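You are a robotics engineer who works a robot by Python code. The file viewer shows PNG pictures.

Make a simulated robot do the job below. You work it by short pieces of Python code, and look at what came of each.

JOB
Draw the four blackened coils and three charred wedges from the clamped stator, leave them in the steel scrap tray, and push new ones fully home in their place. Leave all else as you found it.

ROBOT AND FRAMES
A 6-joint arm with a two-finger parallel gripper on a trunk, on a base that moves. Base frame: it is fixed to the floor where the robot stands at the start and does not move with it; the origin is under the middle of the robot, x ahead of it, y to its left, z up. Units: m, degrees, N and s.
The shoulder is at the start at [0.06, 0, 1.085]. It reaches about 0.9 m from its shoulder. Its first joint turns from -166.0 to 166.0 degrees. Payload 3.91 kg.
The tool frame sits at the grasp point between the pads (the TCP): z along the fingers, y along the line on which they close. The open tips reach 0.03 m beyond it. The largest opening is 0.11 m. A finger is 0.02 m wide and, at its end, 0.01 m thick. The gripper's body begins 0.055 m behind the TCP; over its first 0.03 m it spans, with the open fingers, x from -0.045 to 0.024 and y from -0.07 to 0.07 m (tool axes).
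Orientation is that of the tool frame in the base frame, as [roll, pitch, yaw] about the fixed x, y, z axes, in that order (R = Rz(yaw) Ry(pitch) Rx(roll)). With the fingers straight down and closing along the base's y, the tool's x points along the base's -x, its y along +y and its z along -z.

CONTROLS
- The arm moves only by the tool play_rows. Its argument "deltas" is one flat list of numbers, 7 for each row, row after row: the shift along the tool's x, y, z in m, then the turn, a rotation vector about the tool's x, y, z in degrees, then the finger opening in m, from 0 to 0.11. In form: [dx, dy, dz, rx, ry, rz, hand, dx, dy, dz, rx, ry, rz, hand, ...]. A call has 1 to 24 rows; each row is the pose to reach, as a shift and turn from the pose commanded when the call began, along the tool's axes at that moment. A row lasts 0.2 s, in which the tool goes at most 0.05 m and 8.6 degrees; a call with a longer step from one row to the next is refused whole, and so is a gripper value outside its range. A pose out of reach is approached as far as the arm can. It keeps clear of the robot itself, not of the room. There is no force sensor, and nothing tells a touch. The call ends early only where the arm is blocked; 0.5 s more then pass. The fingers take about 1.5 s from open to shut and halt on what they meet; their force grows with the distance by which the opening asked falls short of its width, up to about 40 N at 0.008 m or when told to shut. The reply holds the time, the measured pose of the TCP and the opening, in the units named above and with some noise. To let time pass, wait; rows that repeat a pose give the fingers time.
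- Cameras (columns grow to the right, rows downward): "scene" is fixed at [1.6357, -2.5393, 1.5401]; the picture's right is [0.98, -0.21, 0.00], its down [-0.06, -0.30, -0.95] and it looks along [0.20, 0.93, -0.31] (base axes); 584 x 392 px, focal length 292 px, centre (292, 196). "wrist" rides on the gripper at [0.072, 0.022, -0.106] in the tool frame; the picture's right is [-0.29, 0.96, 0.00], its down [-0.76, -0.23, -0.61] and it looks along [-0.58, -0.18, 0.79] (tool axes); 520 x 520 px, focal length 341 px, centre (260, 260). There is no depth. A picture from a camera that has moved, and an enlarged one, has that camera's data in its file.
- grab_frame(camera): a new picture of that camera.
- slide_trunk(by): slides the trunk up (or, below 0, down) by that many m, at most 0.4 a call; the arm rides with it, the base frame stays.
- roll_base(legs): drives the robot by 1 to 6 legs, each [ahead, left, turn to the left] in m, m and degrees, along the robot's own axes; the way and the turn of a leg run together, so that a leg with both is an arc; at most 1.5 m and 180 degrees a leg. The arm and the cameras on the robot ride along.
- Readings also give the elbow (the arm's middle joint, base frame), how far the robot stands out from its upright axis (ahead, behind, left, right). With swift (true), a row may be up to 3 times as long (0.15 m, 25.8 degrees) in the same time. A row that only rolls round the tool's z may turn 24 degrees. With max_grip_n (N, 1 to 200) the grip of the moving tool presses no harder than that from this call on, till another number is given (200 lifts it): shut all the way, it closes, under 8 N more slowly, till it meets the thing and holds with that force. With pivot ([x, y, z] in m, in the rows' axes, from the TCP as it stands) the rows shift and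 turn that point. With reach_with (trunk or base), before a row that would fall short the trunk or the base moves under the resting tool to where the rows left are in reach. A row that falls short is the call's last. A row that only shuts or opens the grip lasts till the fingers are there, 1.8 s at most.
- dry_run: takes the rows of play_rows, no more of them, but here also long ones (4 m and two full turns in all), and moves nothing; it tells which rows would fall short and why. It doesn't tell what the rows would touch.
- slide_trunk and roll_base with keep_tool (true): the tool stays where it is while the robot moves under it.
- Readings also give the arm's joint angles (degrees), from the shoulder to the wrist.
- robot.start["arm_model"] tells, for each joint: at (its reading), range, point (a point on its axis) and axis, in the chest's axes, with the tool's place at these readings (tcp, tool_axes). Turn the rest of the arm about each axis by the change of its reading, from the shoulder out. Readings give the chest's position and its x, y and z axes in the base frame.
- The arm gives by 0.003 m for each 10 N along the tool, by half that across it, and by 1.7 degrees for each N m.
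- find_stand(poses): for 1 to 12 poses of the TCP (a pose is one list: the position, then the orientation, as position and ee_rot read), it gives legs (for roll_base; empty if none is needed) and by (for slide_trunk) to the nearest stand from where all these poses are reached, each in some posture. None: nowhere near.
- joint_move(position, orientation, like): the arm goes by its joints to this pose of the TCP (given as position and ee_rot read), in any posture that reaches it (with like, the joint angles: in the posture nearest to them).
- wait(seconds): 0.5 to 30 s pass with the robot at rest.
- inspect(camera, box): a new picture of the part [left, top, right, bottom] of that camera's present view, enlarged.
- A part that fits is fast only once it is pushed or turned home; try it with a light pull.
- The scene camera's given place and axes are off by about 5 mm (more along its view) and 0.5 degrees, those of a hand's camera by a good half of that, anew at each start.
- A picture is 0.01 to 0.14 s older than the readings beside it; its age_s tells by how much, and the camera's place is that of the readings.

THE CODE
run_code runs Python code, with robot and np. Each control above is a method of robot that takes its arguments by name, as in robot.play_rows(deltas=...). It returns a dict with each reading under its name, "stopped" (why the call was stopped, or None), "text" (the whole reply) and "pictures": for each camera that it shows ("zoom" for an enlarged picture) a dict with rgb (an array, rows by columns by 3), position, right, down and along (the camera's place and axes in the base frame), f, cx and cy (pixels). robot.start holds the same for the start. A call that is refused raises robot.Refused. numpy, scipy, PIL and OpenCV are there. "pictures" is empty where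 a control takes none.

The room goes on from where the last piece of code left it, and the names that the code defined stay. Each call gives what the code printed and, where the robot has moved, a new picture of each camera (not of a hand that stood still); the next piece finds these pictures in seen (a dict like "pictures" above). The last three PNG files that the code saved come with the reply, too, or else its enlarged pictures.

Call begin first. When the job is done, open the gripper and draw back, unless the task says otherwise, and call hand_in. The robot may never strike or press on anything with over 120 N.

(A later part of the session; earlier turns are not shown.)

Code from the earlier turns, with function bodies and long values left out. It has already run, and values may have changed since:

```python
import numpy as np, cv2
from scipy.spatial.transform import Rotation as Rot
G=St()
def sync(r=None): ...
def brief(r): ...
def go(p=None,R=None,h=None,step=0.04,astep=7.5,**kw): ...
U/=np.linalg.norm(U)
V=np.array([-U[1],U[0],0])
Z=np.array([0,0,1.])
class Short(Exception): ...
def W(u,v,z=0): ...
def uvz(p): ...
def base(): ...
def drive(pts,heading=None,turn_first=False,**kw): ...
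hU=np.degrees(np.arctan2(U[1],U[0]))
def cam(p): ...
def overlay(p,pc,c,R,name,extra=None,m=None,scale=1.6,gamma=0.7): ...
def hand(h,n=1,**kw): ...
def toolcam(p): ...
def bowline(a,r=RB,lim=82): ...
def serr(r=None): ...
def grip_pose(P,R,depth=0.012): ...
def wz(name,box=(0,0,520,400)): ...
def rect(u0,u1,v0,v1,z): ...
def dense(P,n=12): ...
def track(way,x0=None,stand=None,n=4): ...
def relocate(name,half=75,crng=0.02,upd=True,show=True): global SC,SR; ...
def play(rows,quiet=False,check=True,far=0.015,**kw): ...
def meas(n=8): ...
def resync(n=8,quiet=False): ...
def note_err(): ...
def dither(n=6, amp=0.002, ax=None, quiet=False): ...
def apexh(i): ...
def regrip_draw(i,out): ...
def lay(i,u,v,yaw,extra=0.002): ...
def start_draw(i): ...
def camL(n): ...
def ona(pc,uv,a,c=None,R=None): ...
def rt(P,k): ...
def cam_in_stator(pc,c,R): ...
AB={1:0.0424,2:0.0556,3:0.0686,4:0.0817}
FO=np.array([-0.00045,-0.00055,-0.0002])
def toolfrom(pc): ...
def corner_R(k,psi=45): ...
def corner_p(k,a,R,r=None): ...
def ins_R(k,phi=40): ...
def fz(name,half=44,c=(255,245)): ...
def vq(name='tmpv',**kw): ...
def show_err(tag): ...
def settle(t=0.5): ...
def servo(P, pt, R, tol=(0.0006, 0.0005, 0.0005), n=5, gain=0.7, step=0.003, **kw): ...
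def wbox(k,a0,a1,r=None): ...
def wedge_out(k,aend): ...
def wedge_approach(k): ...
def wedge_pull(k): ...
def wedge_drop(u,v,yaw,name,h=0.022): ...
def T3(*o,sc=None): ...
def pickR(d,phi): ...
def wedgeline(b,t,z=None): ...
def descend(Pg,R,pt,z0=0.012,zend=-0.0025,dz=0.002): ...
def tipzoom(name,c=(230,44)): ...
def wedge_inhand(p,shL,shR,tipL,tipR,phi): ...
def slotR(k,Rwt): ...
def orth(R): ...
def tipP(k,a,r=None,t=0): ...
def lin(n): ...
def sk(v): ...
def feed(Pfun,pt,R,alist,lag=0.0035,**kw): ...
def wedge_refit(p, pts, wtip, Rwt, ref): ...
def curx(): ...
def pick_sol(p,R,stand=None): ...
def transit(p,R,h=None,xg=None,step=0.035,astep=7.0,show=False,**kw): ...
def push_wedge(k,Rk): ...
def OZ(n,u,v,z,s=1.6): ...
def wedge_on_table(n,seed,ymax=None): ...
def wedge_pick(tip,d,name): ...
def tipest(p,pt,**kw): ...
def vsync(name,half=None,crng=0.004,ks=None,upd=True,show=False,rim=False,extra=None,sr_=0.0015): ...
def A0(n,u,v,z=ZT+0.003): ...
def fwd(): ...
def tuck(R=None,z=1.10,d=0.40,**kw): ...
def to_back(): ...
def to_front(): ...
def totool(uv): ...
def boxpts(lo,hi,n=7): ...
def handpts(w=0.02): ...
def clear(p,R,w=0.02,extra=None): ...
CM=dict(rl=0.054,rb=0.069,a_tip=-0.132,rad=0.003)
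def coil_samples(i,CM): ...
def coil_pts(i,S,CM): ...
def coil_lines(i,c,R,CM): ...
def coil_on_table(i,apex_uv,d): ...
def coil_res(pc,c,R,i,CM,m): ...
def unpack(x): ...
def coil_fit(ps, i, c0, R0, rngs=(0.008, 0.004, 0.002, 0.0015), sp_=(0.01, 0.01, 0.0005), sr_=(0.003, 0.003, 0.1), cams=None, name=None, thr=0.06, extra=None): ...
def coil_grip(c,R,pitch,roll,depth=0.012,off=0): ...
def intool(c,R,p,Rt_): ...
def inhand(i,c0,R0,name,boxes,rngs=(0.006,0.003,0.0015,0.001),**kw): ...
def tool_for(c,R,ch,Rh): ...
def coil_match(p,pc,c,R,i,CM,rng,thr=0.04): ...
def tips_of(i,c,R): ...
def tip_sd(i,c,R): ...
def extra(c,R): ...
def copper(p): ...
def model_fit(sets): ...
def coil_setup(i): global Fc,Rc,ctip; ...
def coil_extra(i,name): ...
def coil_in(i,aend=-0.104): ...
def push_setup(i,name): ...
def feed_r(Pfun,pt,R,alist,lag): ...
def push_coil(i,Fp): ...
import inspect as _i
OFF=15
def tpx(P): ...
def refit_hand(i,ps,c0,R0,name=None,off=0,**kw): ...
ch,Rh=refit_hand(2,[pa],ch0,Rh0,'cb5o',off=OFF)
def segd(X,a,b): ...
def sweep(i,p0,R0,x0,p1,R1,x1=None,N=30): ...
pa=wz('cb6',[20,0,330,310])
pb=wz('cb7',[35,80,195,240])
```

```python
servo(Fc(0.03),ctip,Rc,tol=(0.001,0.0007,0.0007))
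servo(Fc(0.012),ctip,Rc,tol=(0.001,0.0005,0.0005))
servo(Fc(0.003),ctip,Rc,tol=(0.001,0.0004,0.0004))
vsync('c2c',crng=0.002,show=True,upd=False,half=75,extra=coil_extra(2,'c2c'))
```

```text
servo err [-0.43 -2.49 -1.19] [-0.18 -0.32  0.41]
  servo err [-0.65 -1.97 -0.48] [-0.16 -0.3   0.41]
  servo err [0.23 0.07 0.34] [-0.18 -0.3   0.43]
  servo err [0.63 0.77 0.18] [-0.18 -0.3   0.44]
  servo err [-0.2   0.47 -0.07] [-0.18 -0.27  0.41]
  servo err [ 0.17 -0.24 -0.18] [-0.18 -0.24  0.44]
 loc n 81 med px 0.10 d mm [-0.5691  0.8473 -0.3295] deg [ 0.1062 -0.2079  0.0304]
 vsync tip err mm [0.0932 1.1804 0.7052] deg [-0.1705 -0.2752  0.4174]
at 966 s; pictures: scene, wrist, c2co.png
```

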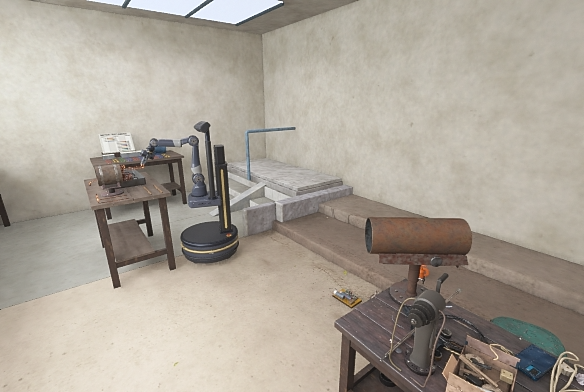

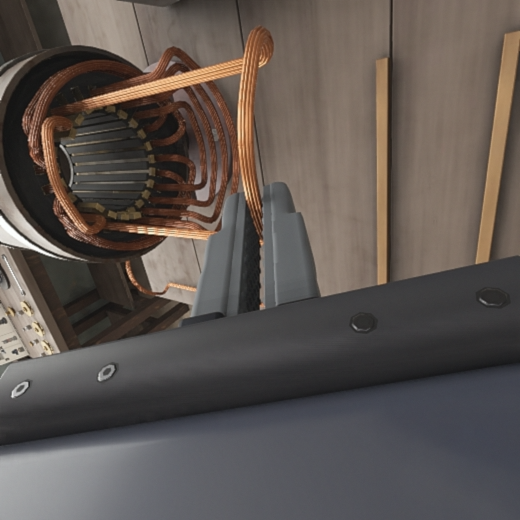

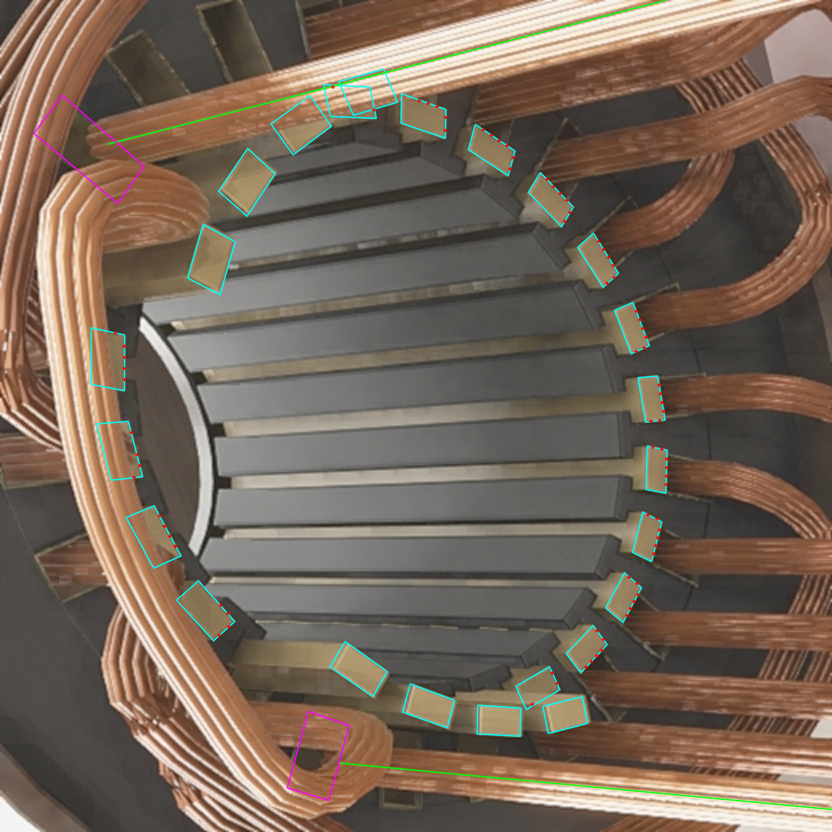

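```python
def trim_rot(P,pt,R):
    tp,tR=vq();e=Rot.from_matrix(tR@R.T).as_rotvec();tipc=G.p+G.R@pt
    G.R=Rot.from_rotvec(e).as_matrix()@G.R;G.p=tipc-G.R@pt
    go(P-R@pt,R,step=0.002,quiet=True)
go(Fc(0.008)-Rc@ctip,Rc,step=0.003,quiet=True);settle()
trim_rot(Fc(0.008),ctip,Rc)
servo(Fc(0.006),ctip,Rc,tol=(0.001,0.0004,0.0004))
e=servo(Fc(0.002),ctip,Rc,tol=(0.001,0.0004,0.0004))
ok=feed(Fc,ctip,Rc,[0,-0.002,-0.004,-0.006,-0.008,-0.011,-0.014,-0.018],lag=0.0018)
vsync('c2d',crng=0.002,show=True,upd=False,half=75,extra=coil_extra(2,'c2d'));print(ok)
```

```text
servo err [0.18 0.67 0.55] [ 0.16  0.03 -0.1 ]
  servo err [-0.07 -0.32  0.18] [ 0.15 -0.01 -0.08]
  servo err [ 0.16  0.53 -0.16] [ 0.15  0.06 -0.14]
  servo err [-0.21 -0.43 -0.5 ] [ 0.15 -0.01 -0.07]
  servo err [ 0.35 -0.45  0.29] [ 0.15  0.02 -0.08]
  servo err [-0.56 -0.78  0.05] [ 0.17  0.   -0.12]
  servo err [-0.55 -0.8   0.06] [ 0.17  0.01 -0.13]
  servo err [-0.4   0.52 -0.31] [ 0.14 -0.02 -0.08]
  a 0.0 err [ 0.25 -0.02 -0.68] [ 0.14 -0.01 -0.06] w 0.0058
  a -2.0 err [ 0.04  0.82 -0.45] [ 0.16  0.01 -0.12] w 0.0058
  a -4.0 err [ 0.87  0.43 -0.8 ] [ 0.16  0.04 -0.13] w 0.0058
  a -6.0 err [ 0.36  1.29 -0.28] [ 0.19  0.01 -0.15] w 0.0058
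  a -8.0 err [ 0.01  0.76 -0.48] [ 0.15  0.05 -0.07] w 0.0058
  a -11.0 err [ 0.97  0.88 -0.62] [ 0.16  0.1  -0.05] w 0.0057
  a -14.0 err [ 0.08  0.42 -0.44] [ 0.17 -0.02 -0.12] w 0.0057
  a -18.0 err [-0.06  0.76  0.13] [ 0.15  0.05 -0.08] w 0.0058
 loc n 75 med px 0.09 d mm [-0.467  -0.2673  1.1362] deg [ 0.083  -0.1743  0.0025]
 vsync tip err mm [-0.1043  0.4507 -0.1437] deg [ 0.1416  0.0616 -0.078 ]
True
at 984 s; pictures: scene, wrist, c2do.png
```

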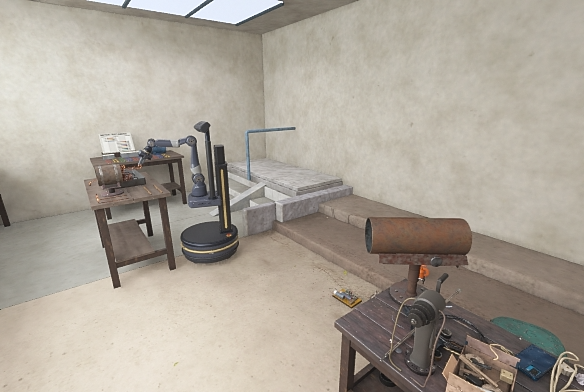

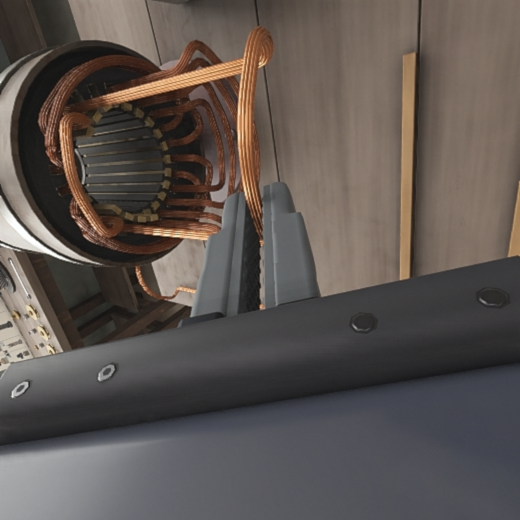

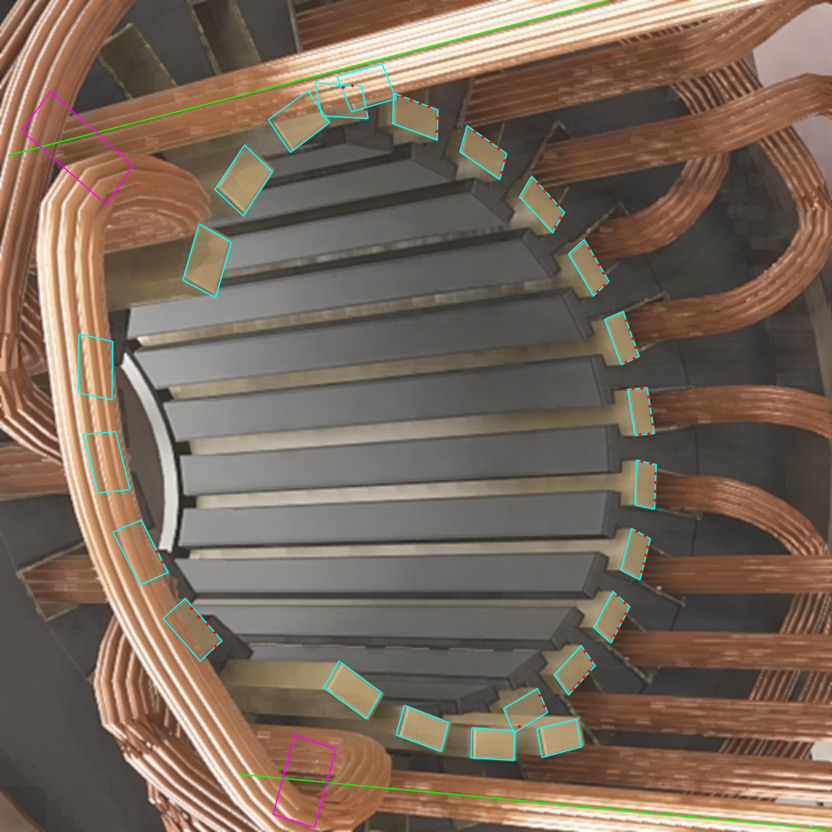

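```python
if coil_in(2):
    Fp=push_setup(2,'c2e')
```

```text
a -28.0 err [-0.15  0.73 -0.07] [ 0.19  0.01 -0.14] w 0.0058
  a -40.0 err [ 0.01  1.09 -0.44] [ 0.18 -0.03 -0.11] w 0.0057
  a -55.0 err [-0.1   1.06 -0.36] [ 0.13  0.28 -0.06] w 0.0057
  a -70.0 err [ 0.6   0.56 -0.45] [ 0.15  0.29 -0.11] w 0.0057
  a -88.0 err [0.16 1.01 0.22] [ 0.18  0.17 -0.12] w 0.0058
  a -104.0 err [ 2.42  0.89 -1.85] [ 0.31 -0.15 -0.01] w 0.0058
   body {'house': 68, 'side': 74, 'low': 156, 'tray': 256, 'table': 308}
   cam {'house': 163, 'side': 149, 'low': 209, 'tray': 310, 'table': 337}
   wrist {'house': 113, 'side': 119, 'low': 216, 'tray': 310, 'table': 350}
   fing {'house': 50, 'side': 23, 'low': 59, 'tray': 210, 'table': 226}
transit [  -8.   12.   64.   -7.   71. -105.] -> [ -1.  34.  31.   3. 107. -17.] 15 max tool z up -0.8492402093325715
 loc n 21 med px 0.10 d mm [-0.1728  0.1895  0.2055] deg [-0.0245 -0.0151 -0.0135]
 vsync tip err mm [-0.5682 -0.9295  0.014 ] deg [ 0.1434  0.0831 -0.4167]
at 1006 s; pictures: scene, wrist, c2eo.png
```

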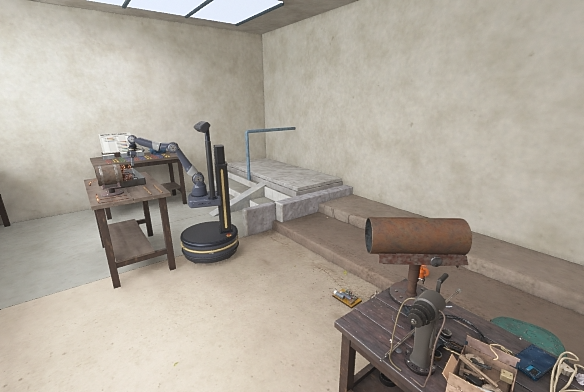

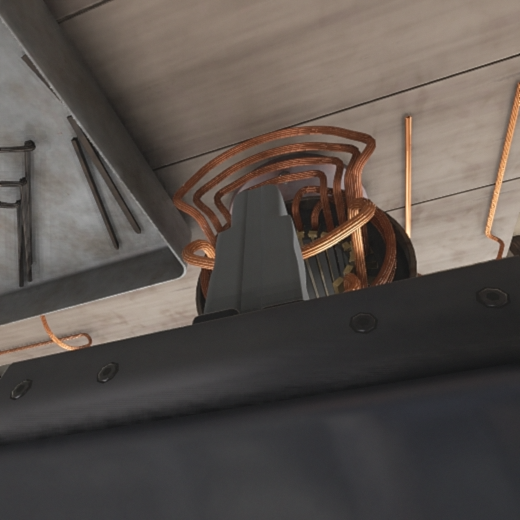

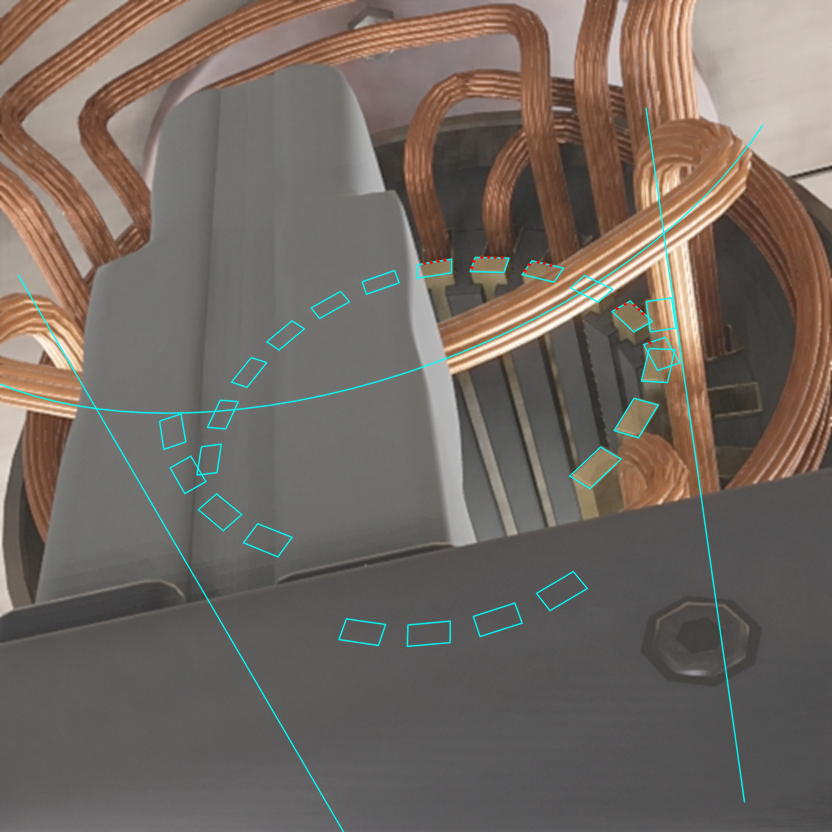

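```python
push_coil(2,Fp)
settle();vsync('c2f',crng=0.004,show=True,upd=False,half=110,extra=lambda c,R:coil_lines(2,c+R[:,0]*AB[2],R,CM)+coil_lines(1,c+R[:,0]*AB[1],R,CM))
```

```text
a 85.6 vis [ 0.98 -0.46 -0.37] n 20 read [-0.01  0.88 -0.25] -> at 86.6
  a 75.6 vis [ 1.03  0.38 -0.92] n 30 read [0.86 1.41 0.13] -> at 76.6
  a 67.6 vis [ 0.47 -0.   -0.79] n 25 read [ 1.75  1.26 -0.61] -> at 68.1
  a 62.6 vis [ 0.33 -0.26 -0.22] n 27 read [0.27 1.04 0.06] -> at 62.9
  a 59.6 vis [ 0.37 -0.05 -1.11] n 28 read [ 0.97  0.11 -0.05] -> at 60.0
  a 57.6 vis [ 0.33 -0.47 -0.2 ] n 28 read [0.93 0.71 1.24] -> at 57.9
  a 55.6 vis [ 0.45 -0.29  0.63] n 29 read [0.45 2.73 1.83] -> at 56.0
  a 54.1 vis [ 1.26 -0.13  0.39] n 32 read [1.28 0.96 0.1 ] -> at 55.4
  a 52.6 vis [2.52 0.34 0.67] n 29 read [2.92 1.42 0.36] -> at 55.1
  a 51.1 vis [3.83 0.16 0.4 ] n 30 read [4.35 1.41 0.41] -> at 54.9
  a 49.6 vis [5.37 0.17 0.56] n 30 read [5.75 1.35 0.39] -> at 55.0
LAG
 loc n 29 med px 0.08 d mm [-0.4586  1.0895  1.3396] deg [-0.03   -0.0212 -0.0219]
 vsync tip err mm [-0.6308  0.6298 -0.3417] deg [-0.0795 -0.0934  0.0192]
at 1023 s; pictures: scene, wrist, c2fo.png
```

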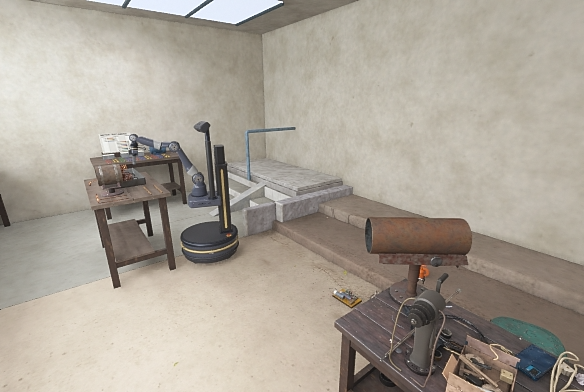

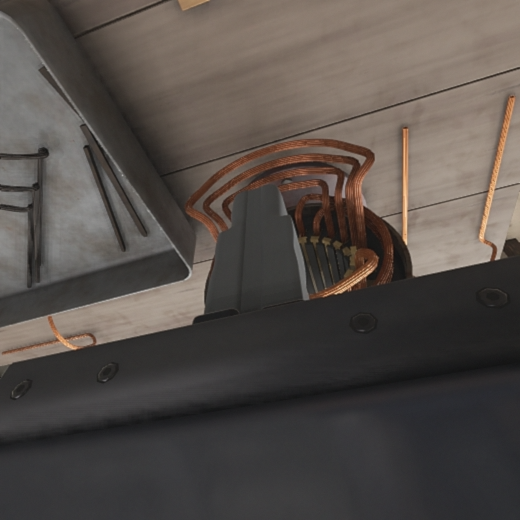

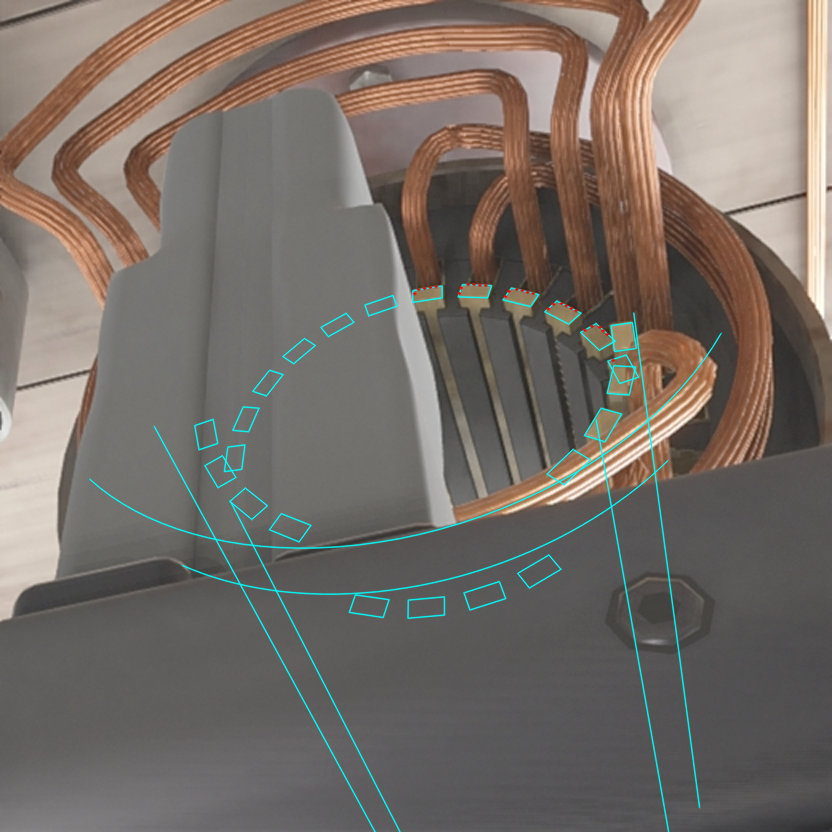

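```python
import types
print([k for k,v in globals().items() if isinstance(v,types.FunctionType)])
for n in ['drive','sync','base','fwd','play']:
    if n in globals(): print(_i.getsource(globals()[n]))
b=base();go(G.p+U*0.08,quiet=True);go(np.array([b[0],b[1],1.03])+fwd()*0.36)
```

```text
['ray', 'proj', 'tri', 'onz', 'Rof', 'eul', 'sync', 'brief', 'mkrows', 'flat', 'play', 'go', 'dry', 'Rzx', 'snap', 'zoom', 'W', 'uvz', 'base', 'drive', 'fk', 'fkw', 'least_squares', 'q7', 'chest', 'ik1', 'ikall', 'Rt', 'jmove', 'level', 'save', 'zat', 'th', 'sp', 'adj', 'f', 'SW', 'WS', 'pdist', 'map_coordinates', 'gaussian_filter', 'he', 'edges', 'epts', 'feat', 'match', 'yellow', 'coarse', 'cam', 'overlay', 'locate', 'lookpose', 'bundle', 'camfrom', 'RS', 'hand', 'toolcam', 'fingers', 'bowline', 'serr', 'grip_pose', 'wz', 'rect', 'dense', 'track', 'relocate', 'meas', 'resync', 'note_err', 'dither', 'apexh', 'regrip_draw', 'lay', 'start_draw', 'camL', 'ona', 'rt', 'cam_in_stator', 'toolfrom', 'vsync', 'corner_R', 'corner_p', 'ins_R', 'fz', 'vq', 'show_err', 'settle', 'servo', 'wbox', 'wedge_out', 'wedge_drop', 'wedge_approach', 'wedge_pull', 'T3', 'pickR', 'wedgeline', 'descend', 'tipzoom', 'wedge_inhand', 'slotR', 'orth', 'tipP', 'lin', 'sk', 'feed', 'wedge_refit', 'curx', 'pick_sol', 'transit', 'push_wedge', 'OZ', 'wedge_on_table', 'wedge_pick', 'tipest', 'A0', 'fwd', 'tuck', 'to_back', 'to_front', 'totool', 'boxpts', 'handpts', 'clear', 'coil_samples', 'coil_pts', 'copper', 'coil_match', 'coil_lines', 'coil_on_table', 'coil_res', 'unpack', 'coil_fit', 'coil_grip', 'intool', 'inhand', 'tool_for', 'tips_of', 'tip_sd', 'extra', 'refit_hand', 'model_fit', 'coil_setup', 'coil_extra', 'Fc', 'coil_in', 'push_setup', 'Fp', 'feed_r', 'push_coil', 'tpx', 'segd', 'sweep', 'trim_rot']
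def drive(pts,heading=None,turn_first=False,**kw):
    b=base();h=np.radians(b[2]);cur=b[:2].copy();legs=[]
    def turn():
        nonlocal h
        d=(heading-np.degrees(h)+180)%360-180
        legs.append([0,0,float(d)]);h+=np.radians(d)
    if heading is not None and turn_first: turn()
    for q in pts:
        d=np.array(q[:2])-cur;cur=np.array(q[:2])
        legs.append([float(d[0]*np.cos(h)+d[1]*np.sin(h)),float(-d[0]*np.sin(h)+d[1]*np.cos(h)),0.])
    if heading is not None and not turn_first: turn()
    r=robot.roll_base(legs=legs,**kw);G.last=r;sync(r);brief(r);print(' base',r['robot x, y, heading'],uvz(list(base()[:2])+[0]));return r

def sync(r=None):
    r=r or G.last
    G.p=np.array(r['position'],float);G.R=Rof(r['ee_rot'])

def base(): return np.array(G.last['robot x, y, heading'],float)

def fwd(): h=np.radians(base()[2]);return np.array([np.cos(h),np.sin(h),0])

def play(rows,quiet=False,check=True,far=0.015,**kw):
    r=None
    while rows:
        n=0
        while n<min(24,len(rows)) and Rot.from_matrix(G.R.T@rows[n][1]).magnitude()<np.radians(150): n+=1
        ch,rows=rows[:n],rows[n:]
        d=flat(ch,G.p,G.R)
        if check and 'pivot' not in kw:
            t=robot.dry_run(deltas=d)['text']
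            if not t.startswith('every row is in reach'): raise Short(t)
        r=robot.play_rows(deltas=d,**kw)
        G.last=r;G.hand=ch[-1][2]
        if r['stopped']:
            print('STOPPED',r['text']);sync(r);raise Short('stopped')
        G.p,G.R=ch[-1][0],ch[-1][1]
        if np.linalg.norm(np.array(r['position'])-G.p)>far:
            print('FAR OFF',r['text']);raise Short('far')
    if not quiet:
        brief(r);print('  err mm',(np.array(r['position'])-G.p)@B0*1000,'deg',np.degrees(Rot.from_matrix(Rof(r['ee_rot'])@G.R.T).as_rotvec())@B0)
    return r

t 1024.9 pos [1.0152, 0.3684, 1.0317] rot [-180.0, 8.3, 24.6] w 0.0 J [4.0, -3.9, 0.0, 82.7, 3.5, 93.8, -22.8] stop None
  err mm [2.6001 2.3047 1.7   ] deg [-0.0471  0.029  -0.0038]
at 1025 s; pictures: scene, wrist
```

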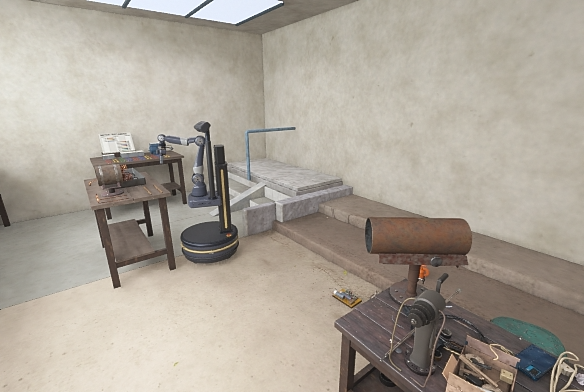

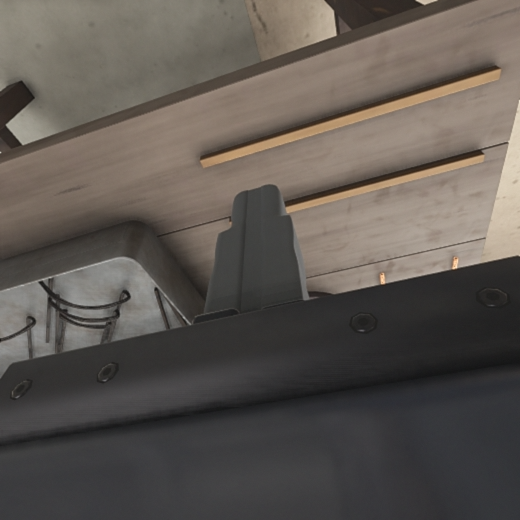

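```python
cD,RD=coil_on_table(3,(-0.083,0.418),V);cA,RA=coil_on_table(4,(-0.11,-0.197),U)
for i,c,R in[(3,cD,RD),(4,cA,RA)]:
  for off in (0,15):
    pg,Rg=coil_grip(c,R,60,90,depth=0.012,off=off);print(i,off,np.round(uvz(pg),3));clear(pg,Rg,0.022)
    for st in [(-0.585,0.12,0,0.836),(-0.60,-0.15,0,0.836),(-0.60,0.3,0,0.836)]:
        try: print('   ',st,np.round(pick_sol(pg,Rg,st)))
        except Short as e: print('   ',st,e)
to_back()
```

```text
3 0 [-0.083  0.409  0.847]
   body {'house': 229, 'side': 283, 'low': 283, 'tray': 50, 'table': 79}
   cam {'house': 227, 'side': 250, 'low': 250, 'tray': 65, 'table': 127}
   wrist {'house': 191, 'side': 257, 'low': 266, 'tray': 88, 'table': 133}
   fing {'house': 284, 'side': 336, 'low': 336, 'tray': 58, 'table': 30}
    (-0.585, 0.12, 0, 0.836) [ -22.   33.   75.   32.   64. -170.]
    (-0.6, -0.15, 0, 0.836) [ -44.   62.   24.   22.   73. -138.]
    (-0.6, 0.3, 0, 0.836) [  0.  30.  80.  32.  73. 170.]
3 15 [-0.104  0.409  0.844]
   body {'house': 229, 'side': 302, 'low': 302, 'tray': 75, 'table': 64}
   cam {'house': 227, 'side': 269, 'low': 269, 'tray': 86, 'table': 138}
   wrist {'house': 199, 'side': 299, 'low': 305, 'tray': 115, 'table': 126}
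   fing {'house': 285, 'side': 351, 'low': 351, 'tray': 72, 'table': 26}
    (-0.585, 0.12, 0, 0.836) no ik
    (-0.6, -0.15, 0, 0.836) [ -49.   52.   45.   12.   52. -140.]
    (-0.6, 0.3, 0, 0.836) [  0.  21.  94.  37.  56. 157.]
4 0 [-0.119 -0.197  0.86 ]
   body {'house': 57, 'side': 187, 'low': 187, 'tray': 310, 'table': 93}
   cam {'house': 182, 'side': 310, 'low': 310, 'tray': 431, 'table': 140}
   wrist {'house': 94, 'side': 246, 'low': 247, 'tray': 344, 'table': 147}
   fing {'house': 97, 'side': 212, 'low': 212, 'tray': 326, 'table': 44}
    (-0.585, 0.12, 0, 0.836) [  47.   27.   82.   27.   53. -149.]
    (-0.6, -0.15, 0, 0.836) [  10.   10.  104.    8.   37. -105.]
    (-0.6, 0.3, 0, 0.836) [  57.   51.   42.   26.   72. -152.]
4 15 [-0.119 -0.176  0.858]
   body {'house': 15, 'side': 176, 'low': 176, 'tray': 266, 'table': 78}
   cam {'house': 143, 'side': 287, 'low': 287, 'tray': 393, 'table': 151}
   wrist {'house': 64, 'side': 230, 'low': 230, 'tray': 302, 'table': 139}
   fing {'house': 65, 'side': 202, 'low': 202, 'tray': 302, 'table': 39}
    (-0.585, 0.12, 0, 0.836) [  40.   21.   92.   15.   36. -143.]
    (-0.6, -0.15, 0, 0.836) [ -2.  10. 105. -23.  37. -76.]
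    (-0.6, 0.3, 0, 0.836) [  54.   42.   60.   20.   50. -157.]
t 1031.1 pos [1.4863, 0.2206, 1.0315] rot [179.8, 8.1, -46.8] w 0.0 J [2.9, -4.5, 0.0, 82.8, 3.2, 94.1, -21.8] stop None
 base [1.6332, -0.1136, 113.8] [ 0.8039 -0.7424  0.    ]
t 1042.1 pos [0.6753, -0.5543, 1.0321] rot [179.9, 8.0, -136.7] w 0.0 J [2.9, -4.5, 0.0, 82.8, 3.2, 94.1, -21.8] stop None
 base [0.3406, -0.6998, 23.9] [-0.6154 -0.7362  0.    ]
t 1047.0 pos [0.3422, 0.2508, 1.0347] rot [-180.0, 8.1, -137.0] w 0.0 J [3.1, -4.5, 0.0, 82.8, 3.2, 94.1, -21.9] stop None
 base [0.0069, 0.1073, 23.9] [-0.5822  0.1365  0.    ]
at 1047 s; pictures: scene, wrist
```

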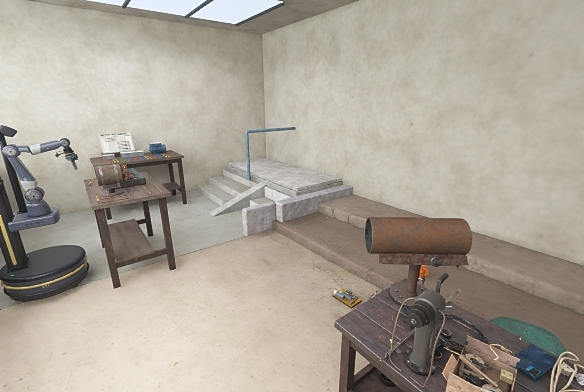

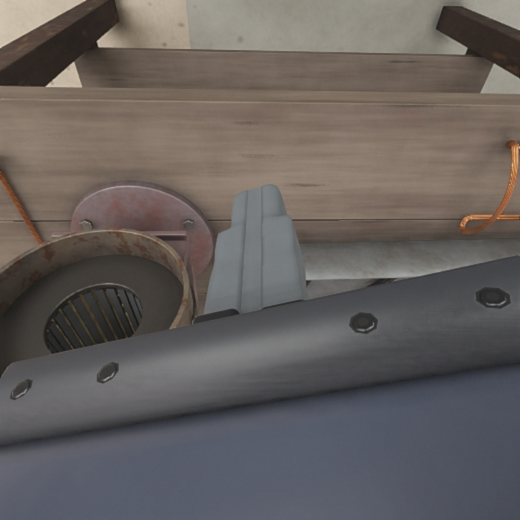

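```python
drive([W(-0.585,0.0)])
pg,Rg=coil_grip(cD,RD,60,90,depth=0.012,off=0)
print(np.round(pick_sol(pg,Rg)))
p1=pg-Rg[:,2]*0.07+Z*0.03;clear(p1,Rg,0.022);print(np.round(pick_sol(p1,Rg)),np.round(uvz(G.p),3),np.round(uvz(p1),3))
go(W(-0.22,0.25,1.03),quiet=True)
transit(p1+Z*0.05-U*0.05,Rg,0.022,show=True,quiet=True)
go(p1,Rg,quiet=True);settle();dither(4,ax=Z)
p=wz('cd1',None);overlay(p,cam(p),None,None,'cd1o',coil_lines(3,cD,RD,CM),gamma=0.9)
```

```text
t 1048.4 pos [0.3966, 0.1265, 1.0349] rot [179.9, 8.1, -136.8] w 0.0 J [0.8, -4.5, 0.0, 82.6, 2.4, 94.3, -19.8] stop None
 base [0.0585, -0.017, 23.8] [-0.5871  0.002   0.    ]
[ -35.   42.   61.   28.   62. -155.]
   body {'house': 191, 'side': 251, 'low': 254, 'tray': 118, 'table': 170}
   cam {'house': 203, 'side': 228, 'low': 243, 'tray': 156, 'table': 217}
   wrist {'house': 194, 'side': 260, 'low': 282, 'tray': 172, 'table': 224}
   fing {'house': 242, 'side': 300, 'low': 301, 'tray': 84, 'table': 121}
[ -32.   36.   55.   26.   74. -152.] [-0.22  -0.009  1.035] [-0.083  0.374  0.937]
transit [-43.  11.  69.  -4.  93.  24.] -> [ -35.   28.   58.   25.   77. -147.] 24 max tool z up -0.8660254037844386
 trim [-1.8073  1.7097 -0.3839] [ 0.2    -0.0001 -0.0431] sd [0.8555 0.5214 1.2517]
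at 1061 s; pictures: scene, wrist, cd1o.png
```

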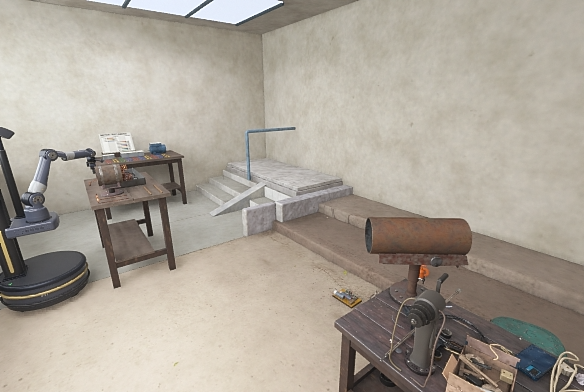

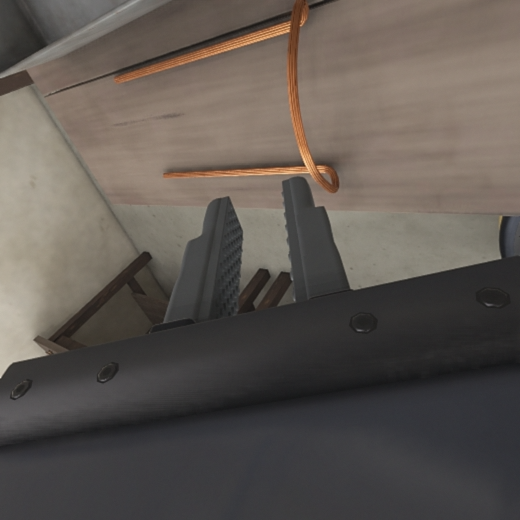

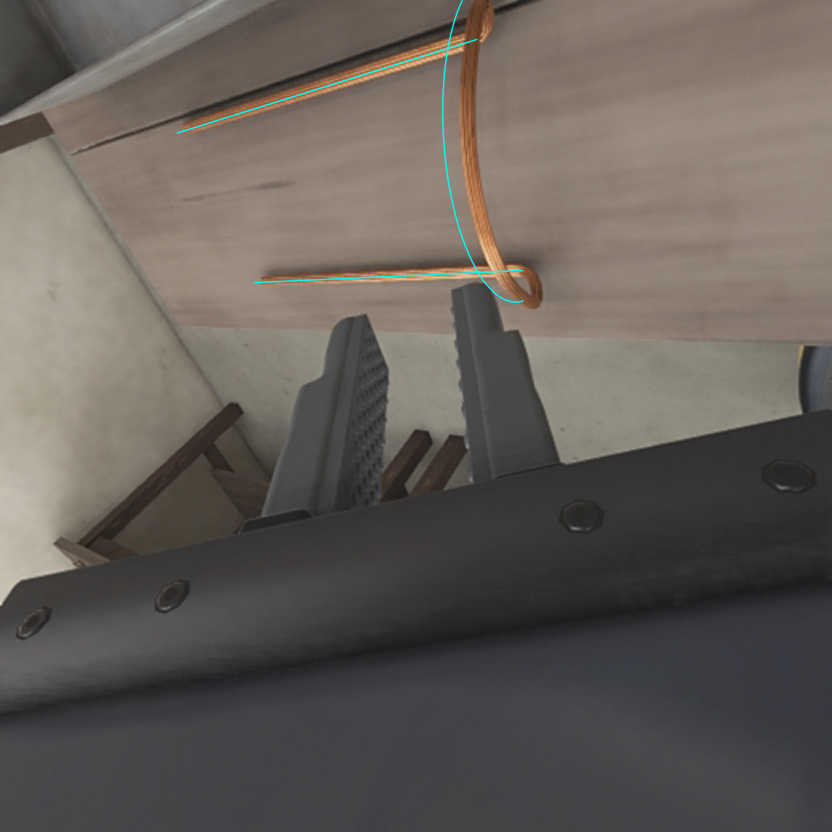

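```python
CM['a_tip']=-0.1354
p=wz('cd2',[80,0,360,280])
cD,RD=coil_fit([p],3,cD-V*0.008,RD,name='cd2o')
pg,Rg=coil_grip(cD,RD,60,90,depth=0.012,off=0)
go(pg-Rg[:,2]*0.04,Rg,quiet=True);settle();dither(4,ax=Z)
p=wz('cd3',[40,0,340,300])
cD,RD=coil_fit([p],3,cD,RD,name='cd3o')
pg,Rg=coil_grip(cD,RD,60,90,depth=0.012,off=0);print(np.round(uvz(pg),4));clear(pg,Rg,0.022)
```

```text
coil n [65] tips [2] rms 0.28 d [2.63 0.54 0.28] [ 0.01  0.05 -0.07]
 trim [ 0.9446 -1.6005  0.2437] [0.1495 0.006  0.031 ] sd [0.5019 1.1247 0.7259]
 coil n [55] tips [2] rms 0.30 d [-1.14  0.29 -0.04] [ 0.03  0.03 -0.04]
[-0.0818  0.399   0.847 ]
   body {'house': 220, 'side': 274, 'low': 274, 'tray': 49, 'table': 79}
   cam {'house': 217, 'side': 241, 'low': 241, 'tray': 65, 'table': 127}
   wrist {'house': 181, 'side': 249, 'low': 258, 'tray': 88, 'table': 133}
   fing {'house': 275, 'side': 327, 'low': 327, 'tray': 57, 'table': 30}
at 1065 s; pictures: scene, wrist, cd2o0.png, cd3o0.png
```

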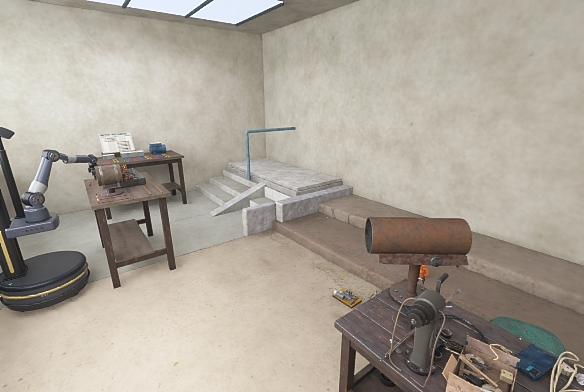

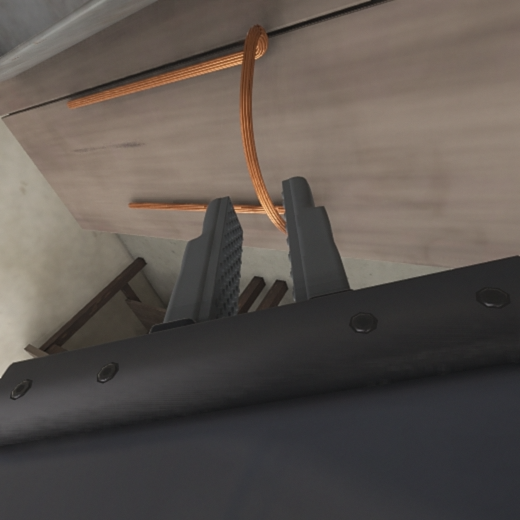

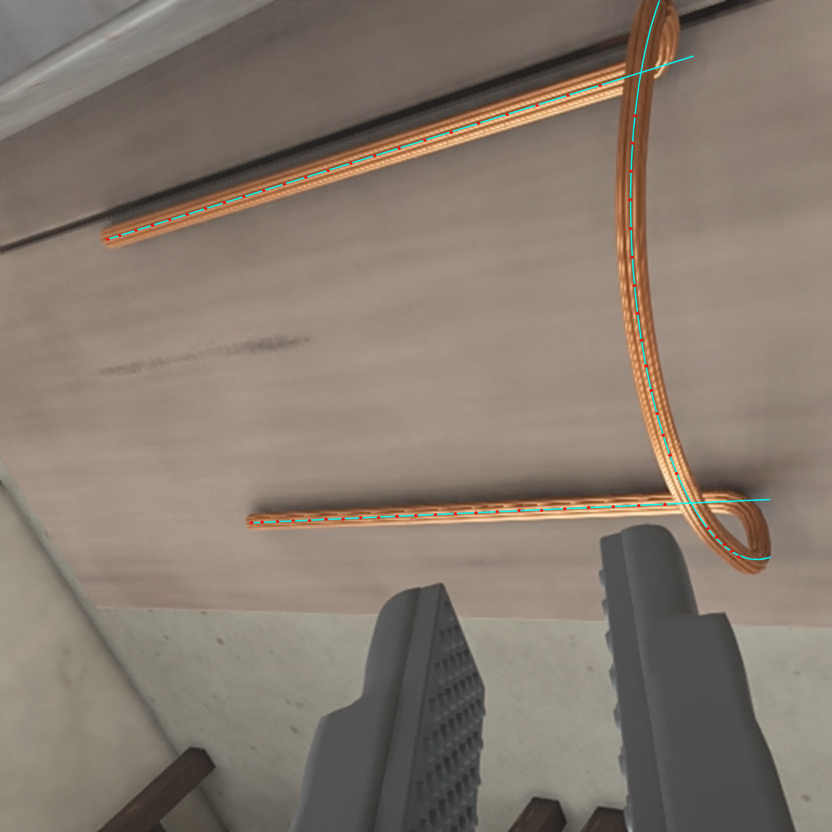

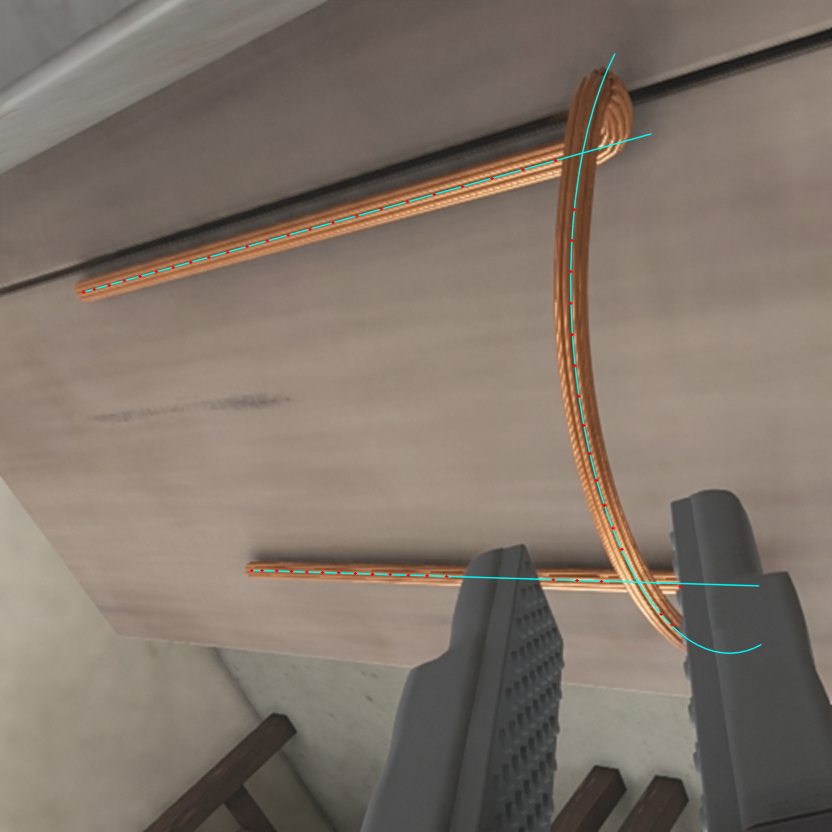

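```python
go(pg-Rg[:,2]*0.018,Rg,step=0.012,quiet=True);go(pg,Rg,step=0.006,quiet=True);settle()
hand(0.0,2)
go(G.p+Z*0.012,step=0.003,quiet=True);settle()
go(G.p+Z*0.10-U*0.01,step=0.015,quiet=True);settle()
print(G.last['width'],np.round(uvz(G.p),3))
ch0,Rh0=intool(cD,RD,pg,Rg)
pa=wz('cd5',[30,0,340,310]);pb=wz('cd6',[50,60,230,240])
ch,Rh=refit_hand(3,[pa,pb],ch0,Rh0,'cd5o')
```

```text
t 1067.8 pos [0.3513, 0.5542, 0.8469] rot [-150.4, -0.1, 24.4] w 0.0055 J [-35.6, 41.2, 0.0, 62.3, 27.0, 61.6, -154.9] stop None
  err mm [-1.0565  0.0616 -0.0613] deg [-0.4775 -0.0632 -0.1309]
0.0055 [-0.092  0.399  0.959]
  extra0 [np.float64(6.570265165262157e-14)]
 coil n [46, 31] tips [2, 1] rms 0.23 d [-0.87  0.48 -0.37] [0.09 0.01 0.2 ]
  tips [[-50.71, -153.41, 162.41], [49.25, -153.8, 162.45]] sd [0.36 0.08 0.21]
at 1072 s; pictures: scene, wrist, cd5o0.png, cd5o1.png
```

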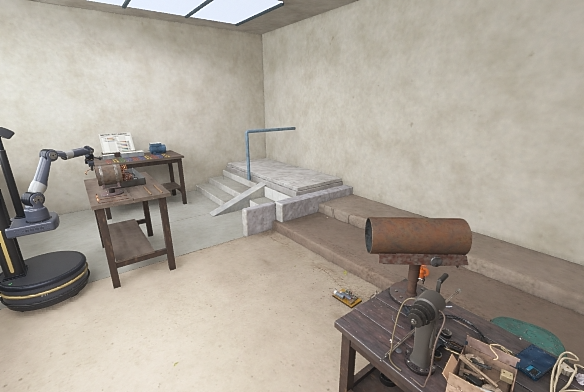

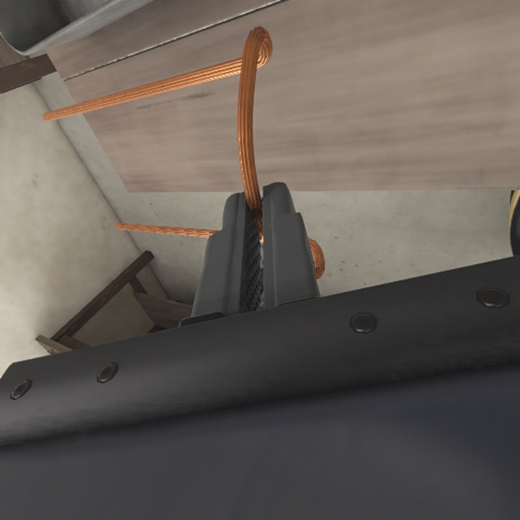

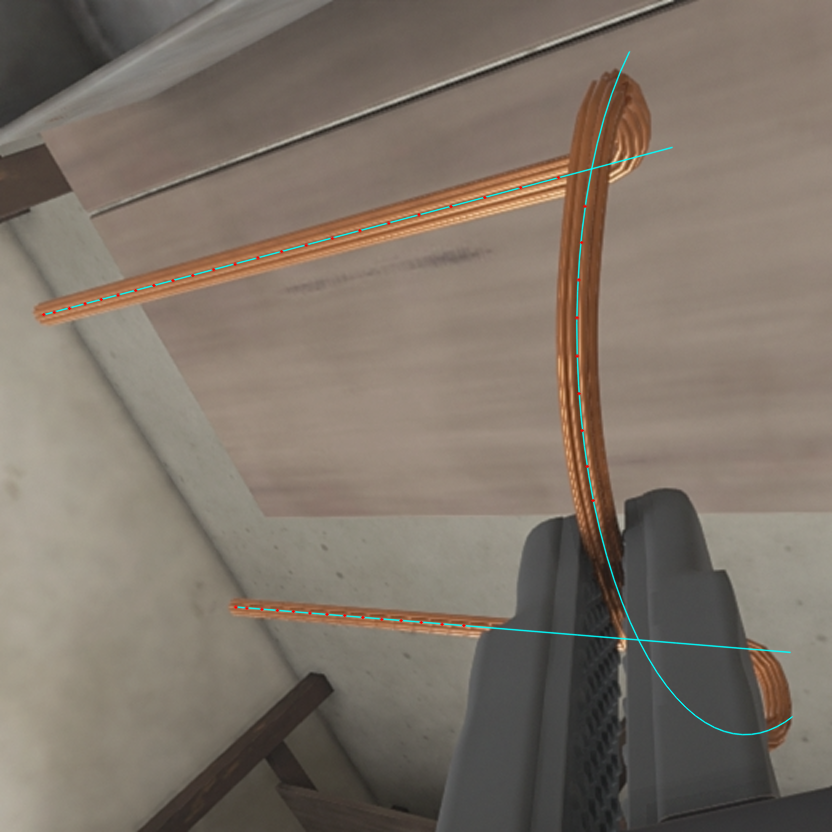

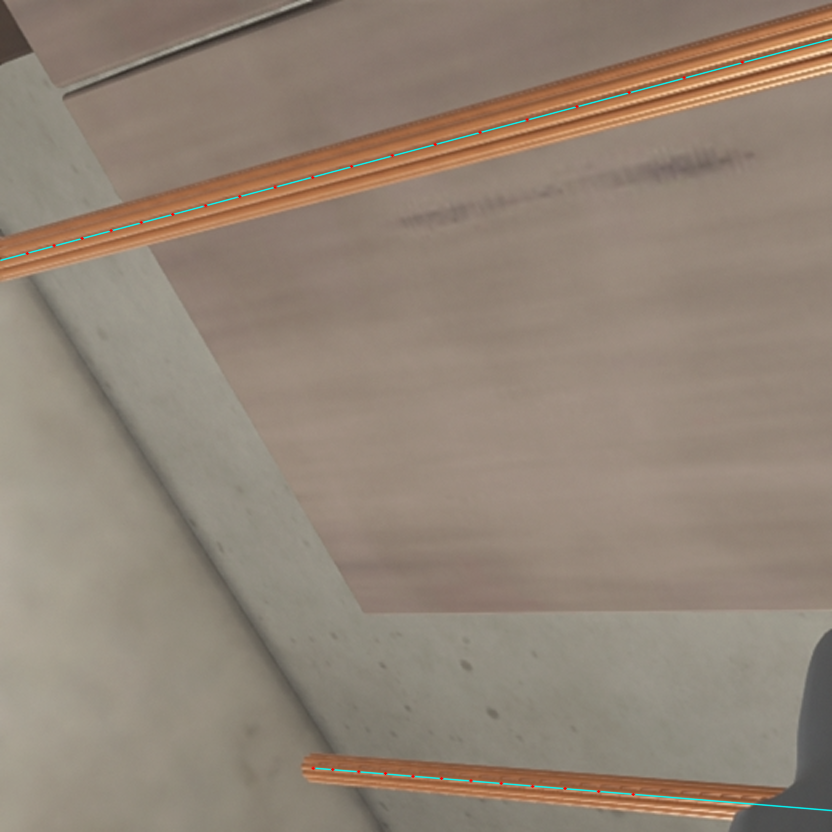

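```python
def trunk(by):
    r=robot.slide_trunk(by=by);G.last=r;sync(r);brief(r);return r
def carry(i):
    global Rc
    coil_setup(i);b=base()
    Rcar=Rot.from_euler('z',b[2]-(hU+180),degrees=True).as_matrix()@Rc
    z=G.last['chest position'][2]+0.23
    p=np.array([b[0],b[1],z])+fwd()*0.37
    sweep(i,G.p,G.R,curx(),p,Rcar);return p,Rcar
go(G.p+Z*0.04,quiet=True)
trunk(0.2)
pc_,Rcar=carry(3)
```

```text
t 1075.4 pos [0.3404, 0.5509, 1.1976] rot [-150.1, -0.2, 24.5] w 0.0055 J [-36.7, 36.8, 0.0, 43.3, 23.4, 82.1, -143.6] stop None
  min base,upper,fore,stator,above tray rim,-e,J5,J6 [ 365.  361.  224.  156.  289.   -0.  -83. -144.] end [ -1. -15.  89.  -1.  76. -89.]
at 1075 s; pictures: scene, wrist
```

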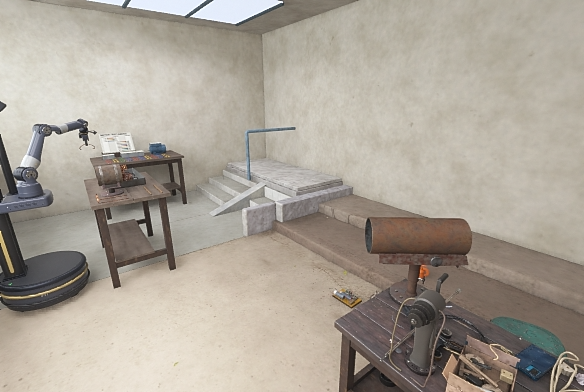

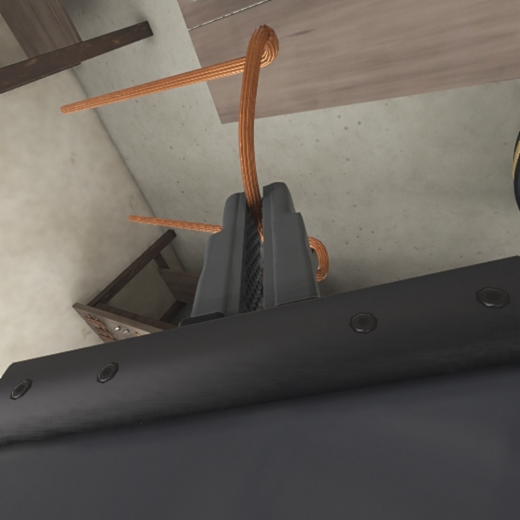

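```python
def refit2(i,ps,c0,R0,name=None,rngs=(0.012,0.008,0.005,0.003,0.0015,0.001),off=0):
    s,cc=np.sin(np.radians(off)),np.cos(np.radians(off))
    def extra(c,R): return [((c+(R[:,2]*cc-R[:,1]*s)*CM['rb'])[1]-FO[1])/0.0005]
    c,R=coil_fit(ps,i,c0,R0,rngs=rngs,sp_=(0.01,0.005,0.005),sr_=(0.05,0.2,0.05),cams=[toolcam(p) for p in ps],extra=extra,name=name,thr=0.05)
    print('  tips',np.round(tips_of(i,c,R)*1000,2).tolist(),'apex',np.round((c+R[:,2]*CM['rb'])*1000,1),'rot vs first',np.round(np.degrees(Rot.from_matrix(Rh0.T@R).as_rotvec()),2));return c,R
def pitched(c,R,deg):
    ap=c+R[:,2]*CM['rb'];R2=R@Rot.from_rotvec([0,np.radians(deg),0]).as_matrix();return ap-R2[:,2]*CM['rb'],R2
for d in(-6,-4,-2,0,2): print(d,tpx(tips_of(3,*pitched(ch,Rh,d))).tolist())
pa=wz('cd7',[30,0,340,310])
c1,R1=refit2(3,[pa],*pitched(ch,Rh,-4),'cd7o')
settle(2.0)
pa=wz('cd8',[30,0,340,310])
c2,R2=refit2(3,[pa],c1,R1,'cd8o');print(G.last['width'])
```

```text
-6 [[138.0, 215.0], [73.0, 109.0]]
-4 [[131.0, 219.0], [65.0, 112.0]]
-2 [[124.0, 224.0], [56.0, 116.0]]
0 [[118.0, 228.0], [47.0, 120.0]]
2 [[111.0, 233.0], [37.0, 124.0]]
 coil n [47] tips [2] rms 0.38 d [1.85 0.5  1.85] [ 0.52 -0.27  0.13]
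  tips [[-50.83, -141.7, 171.29], [49.13, -142.78, 170.71]] apex [-0.2 -0.9 16.2] rot vs first [ 0.61 -4.26  0.35]
 coil n [47] tips [2] rms 0.37 d [ 0.08 -0.01 -0.01] [-0.01 -0.07 -0.  ]
  tips [[-50.82, -141.5, 171.48], [49.14, -142.57, 170.91]] apex [-0.2 -0.9 16.2] rot vs first [ 0.6  -4.33  0.35]
0.0055
at 1077 s; pictures: scene, wrist, cd7o0.png, cd8o0.png
```

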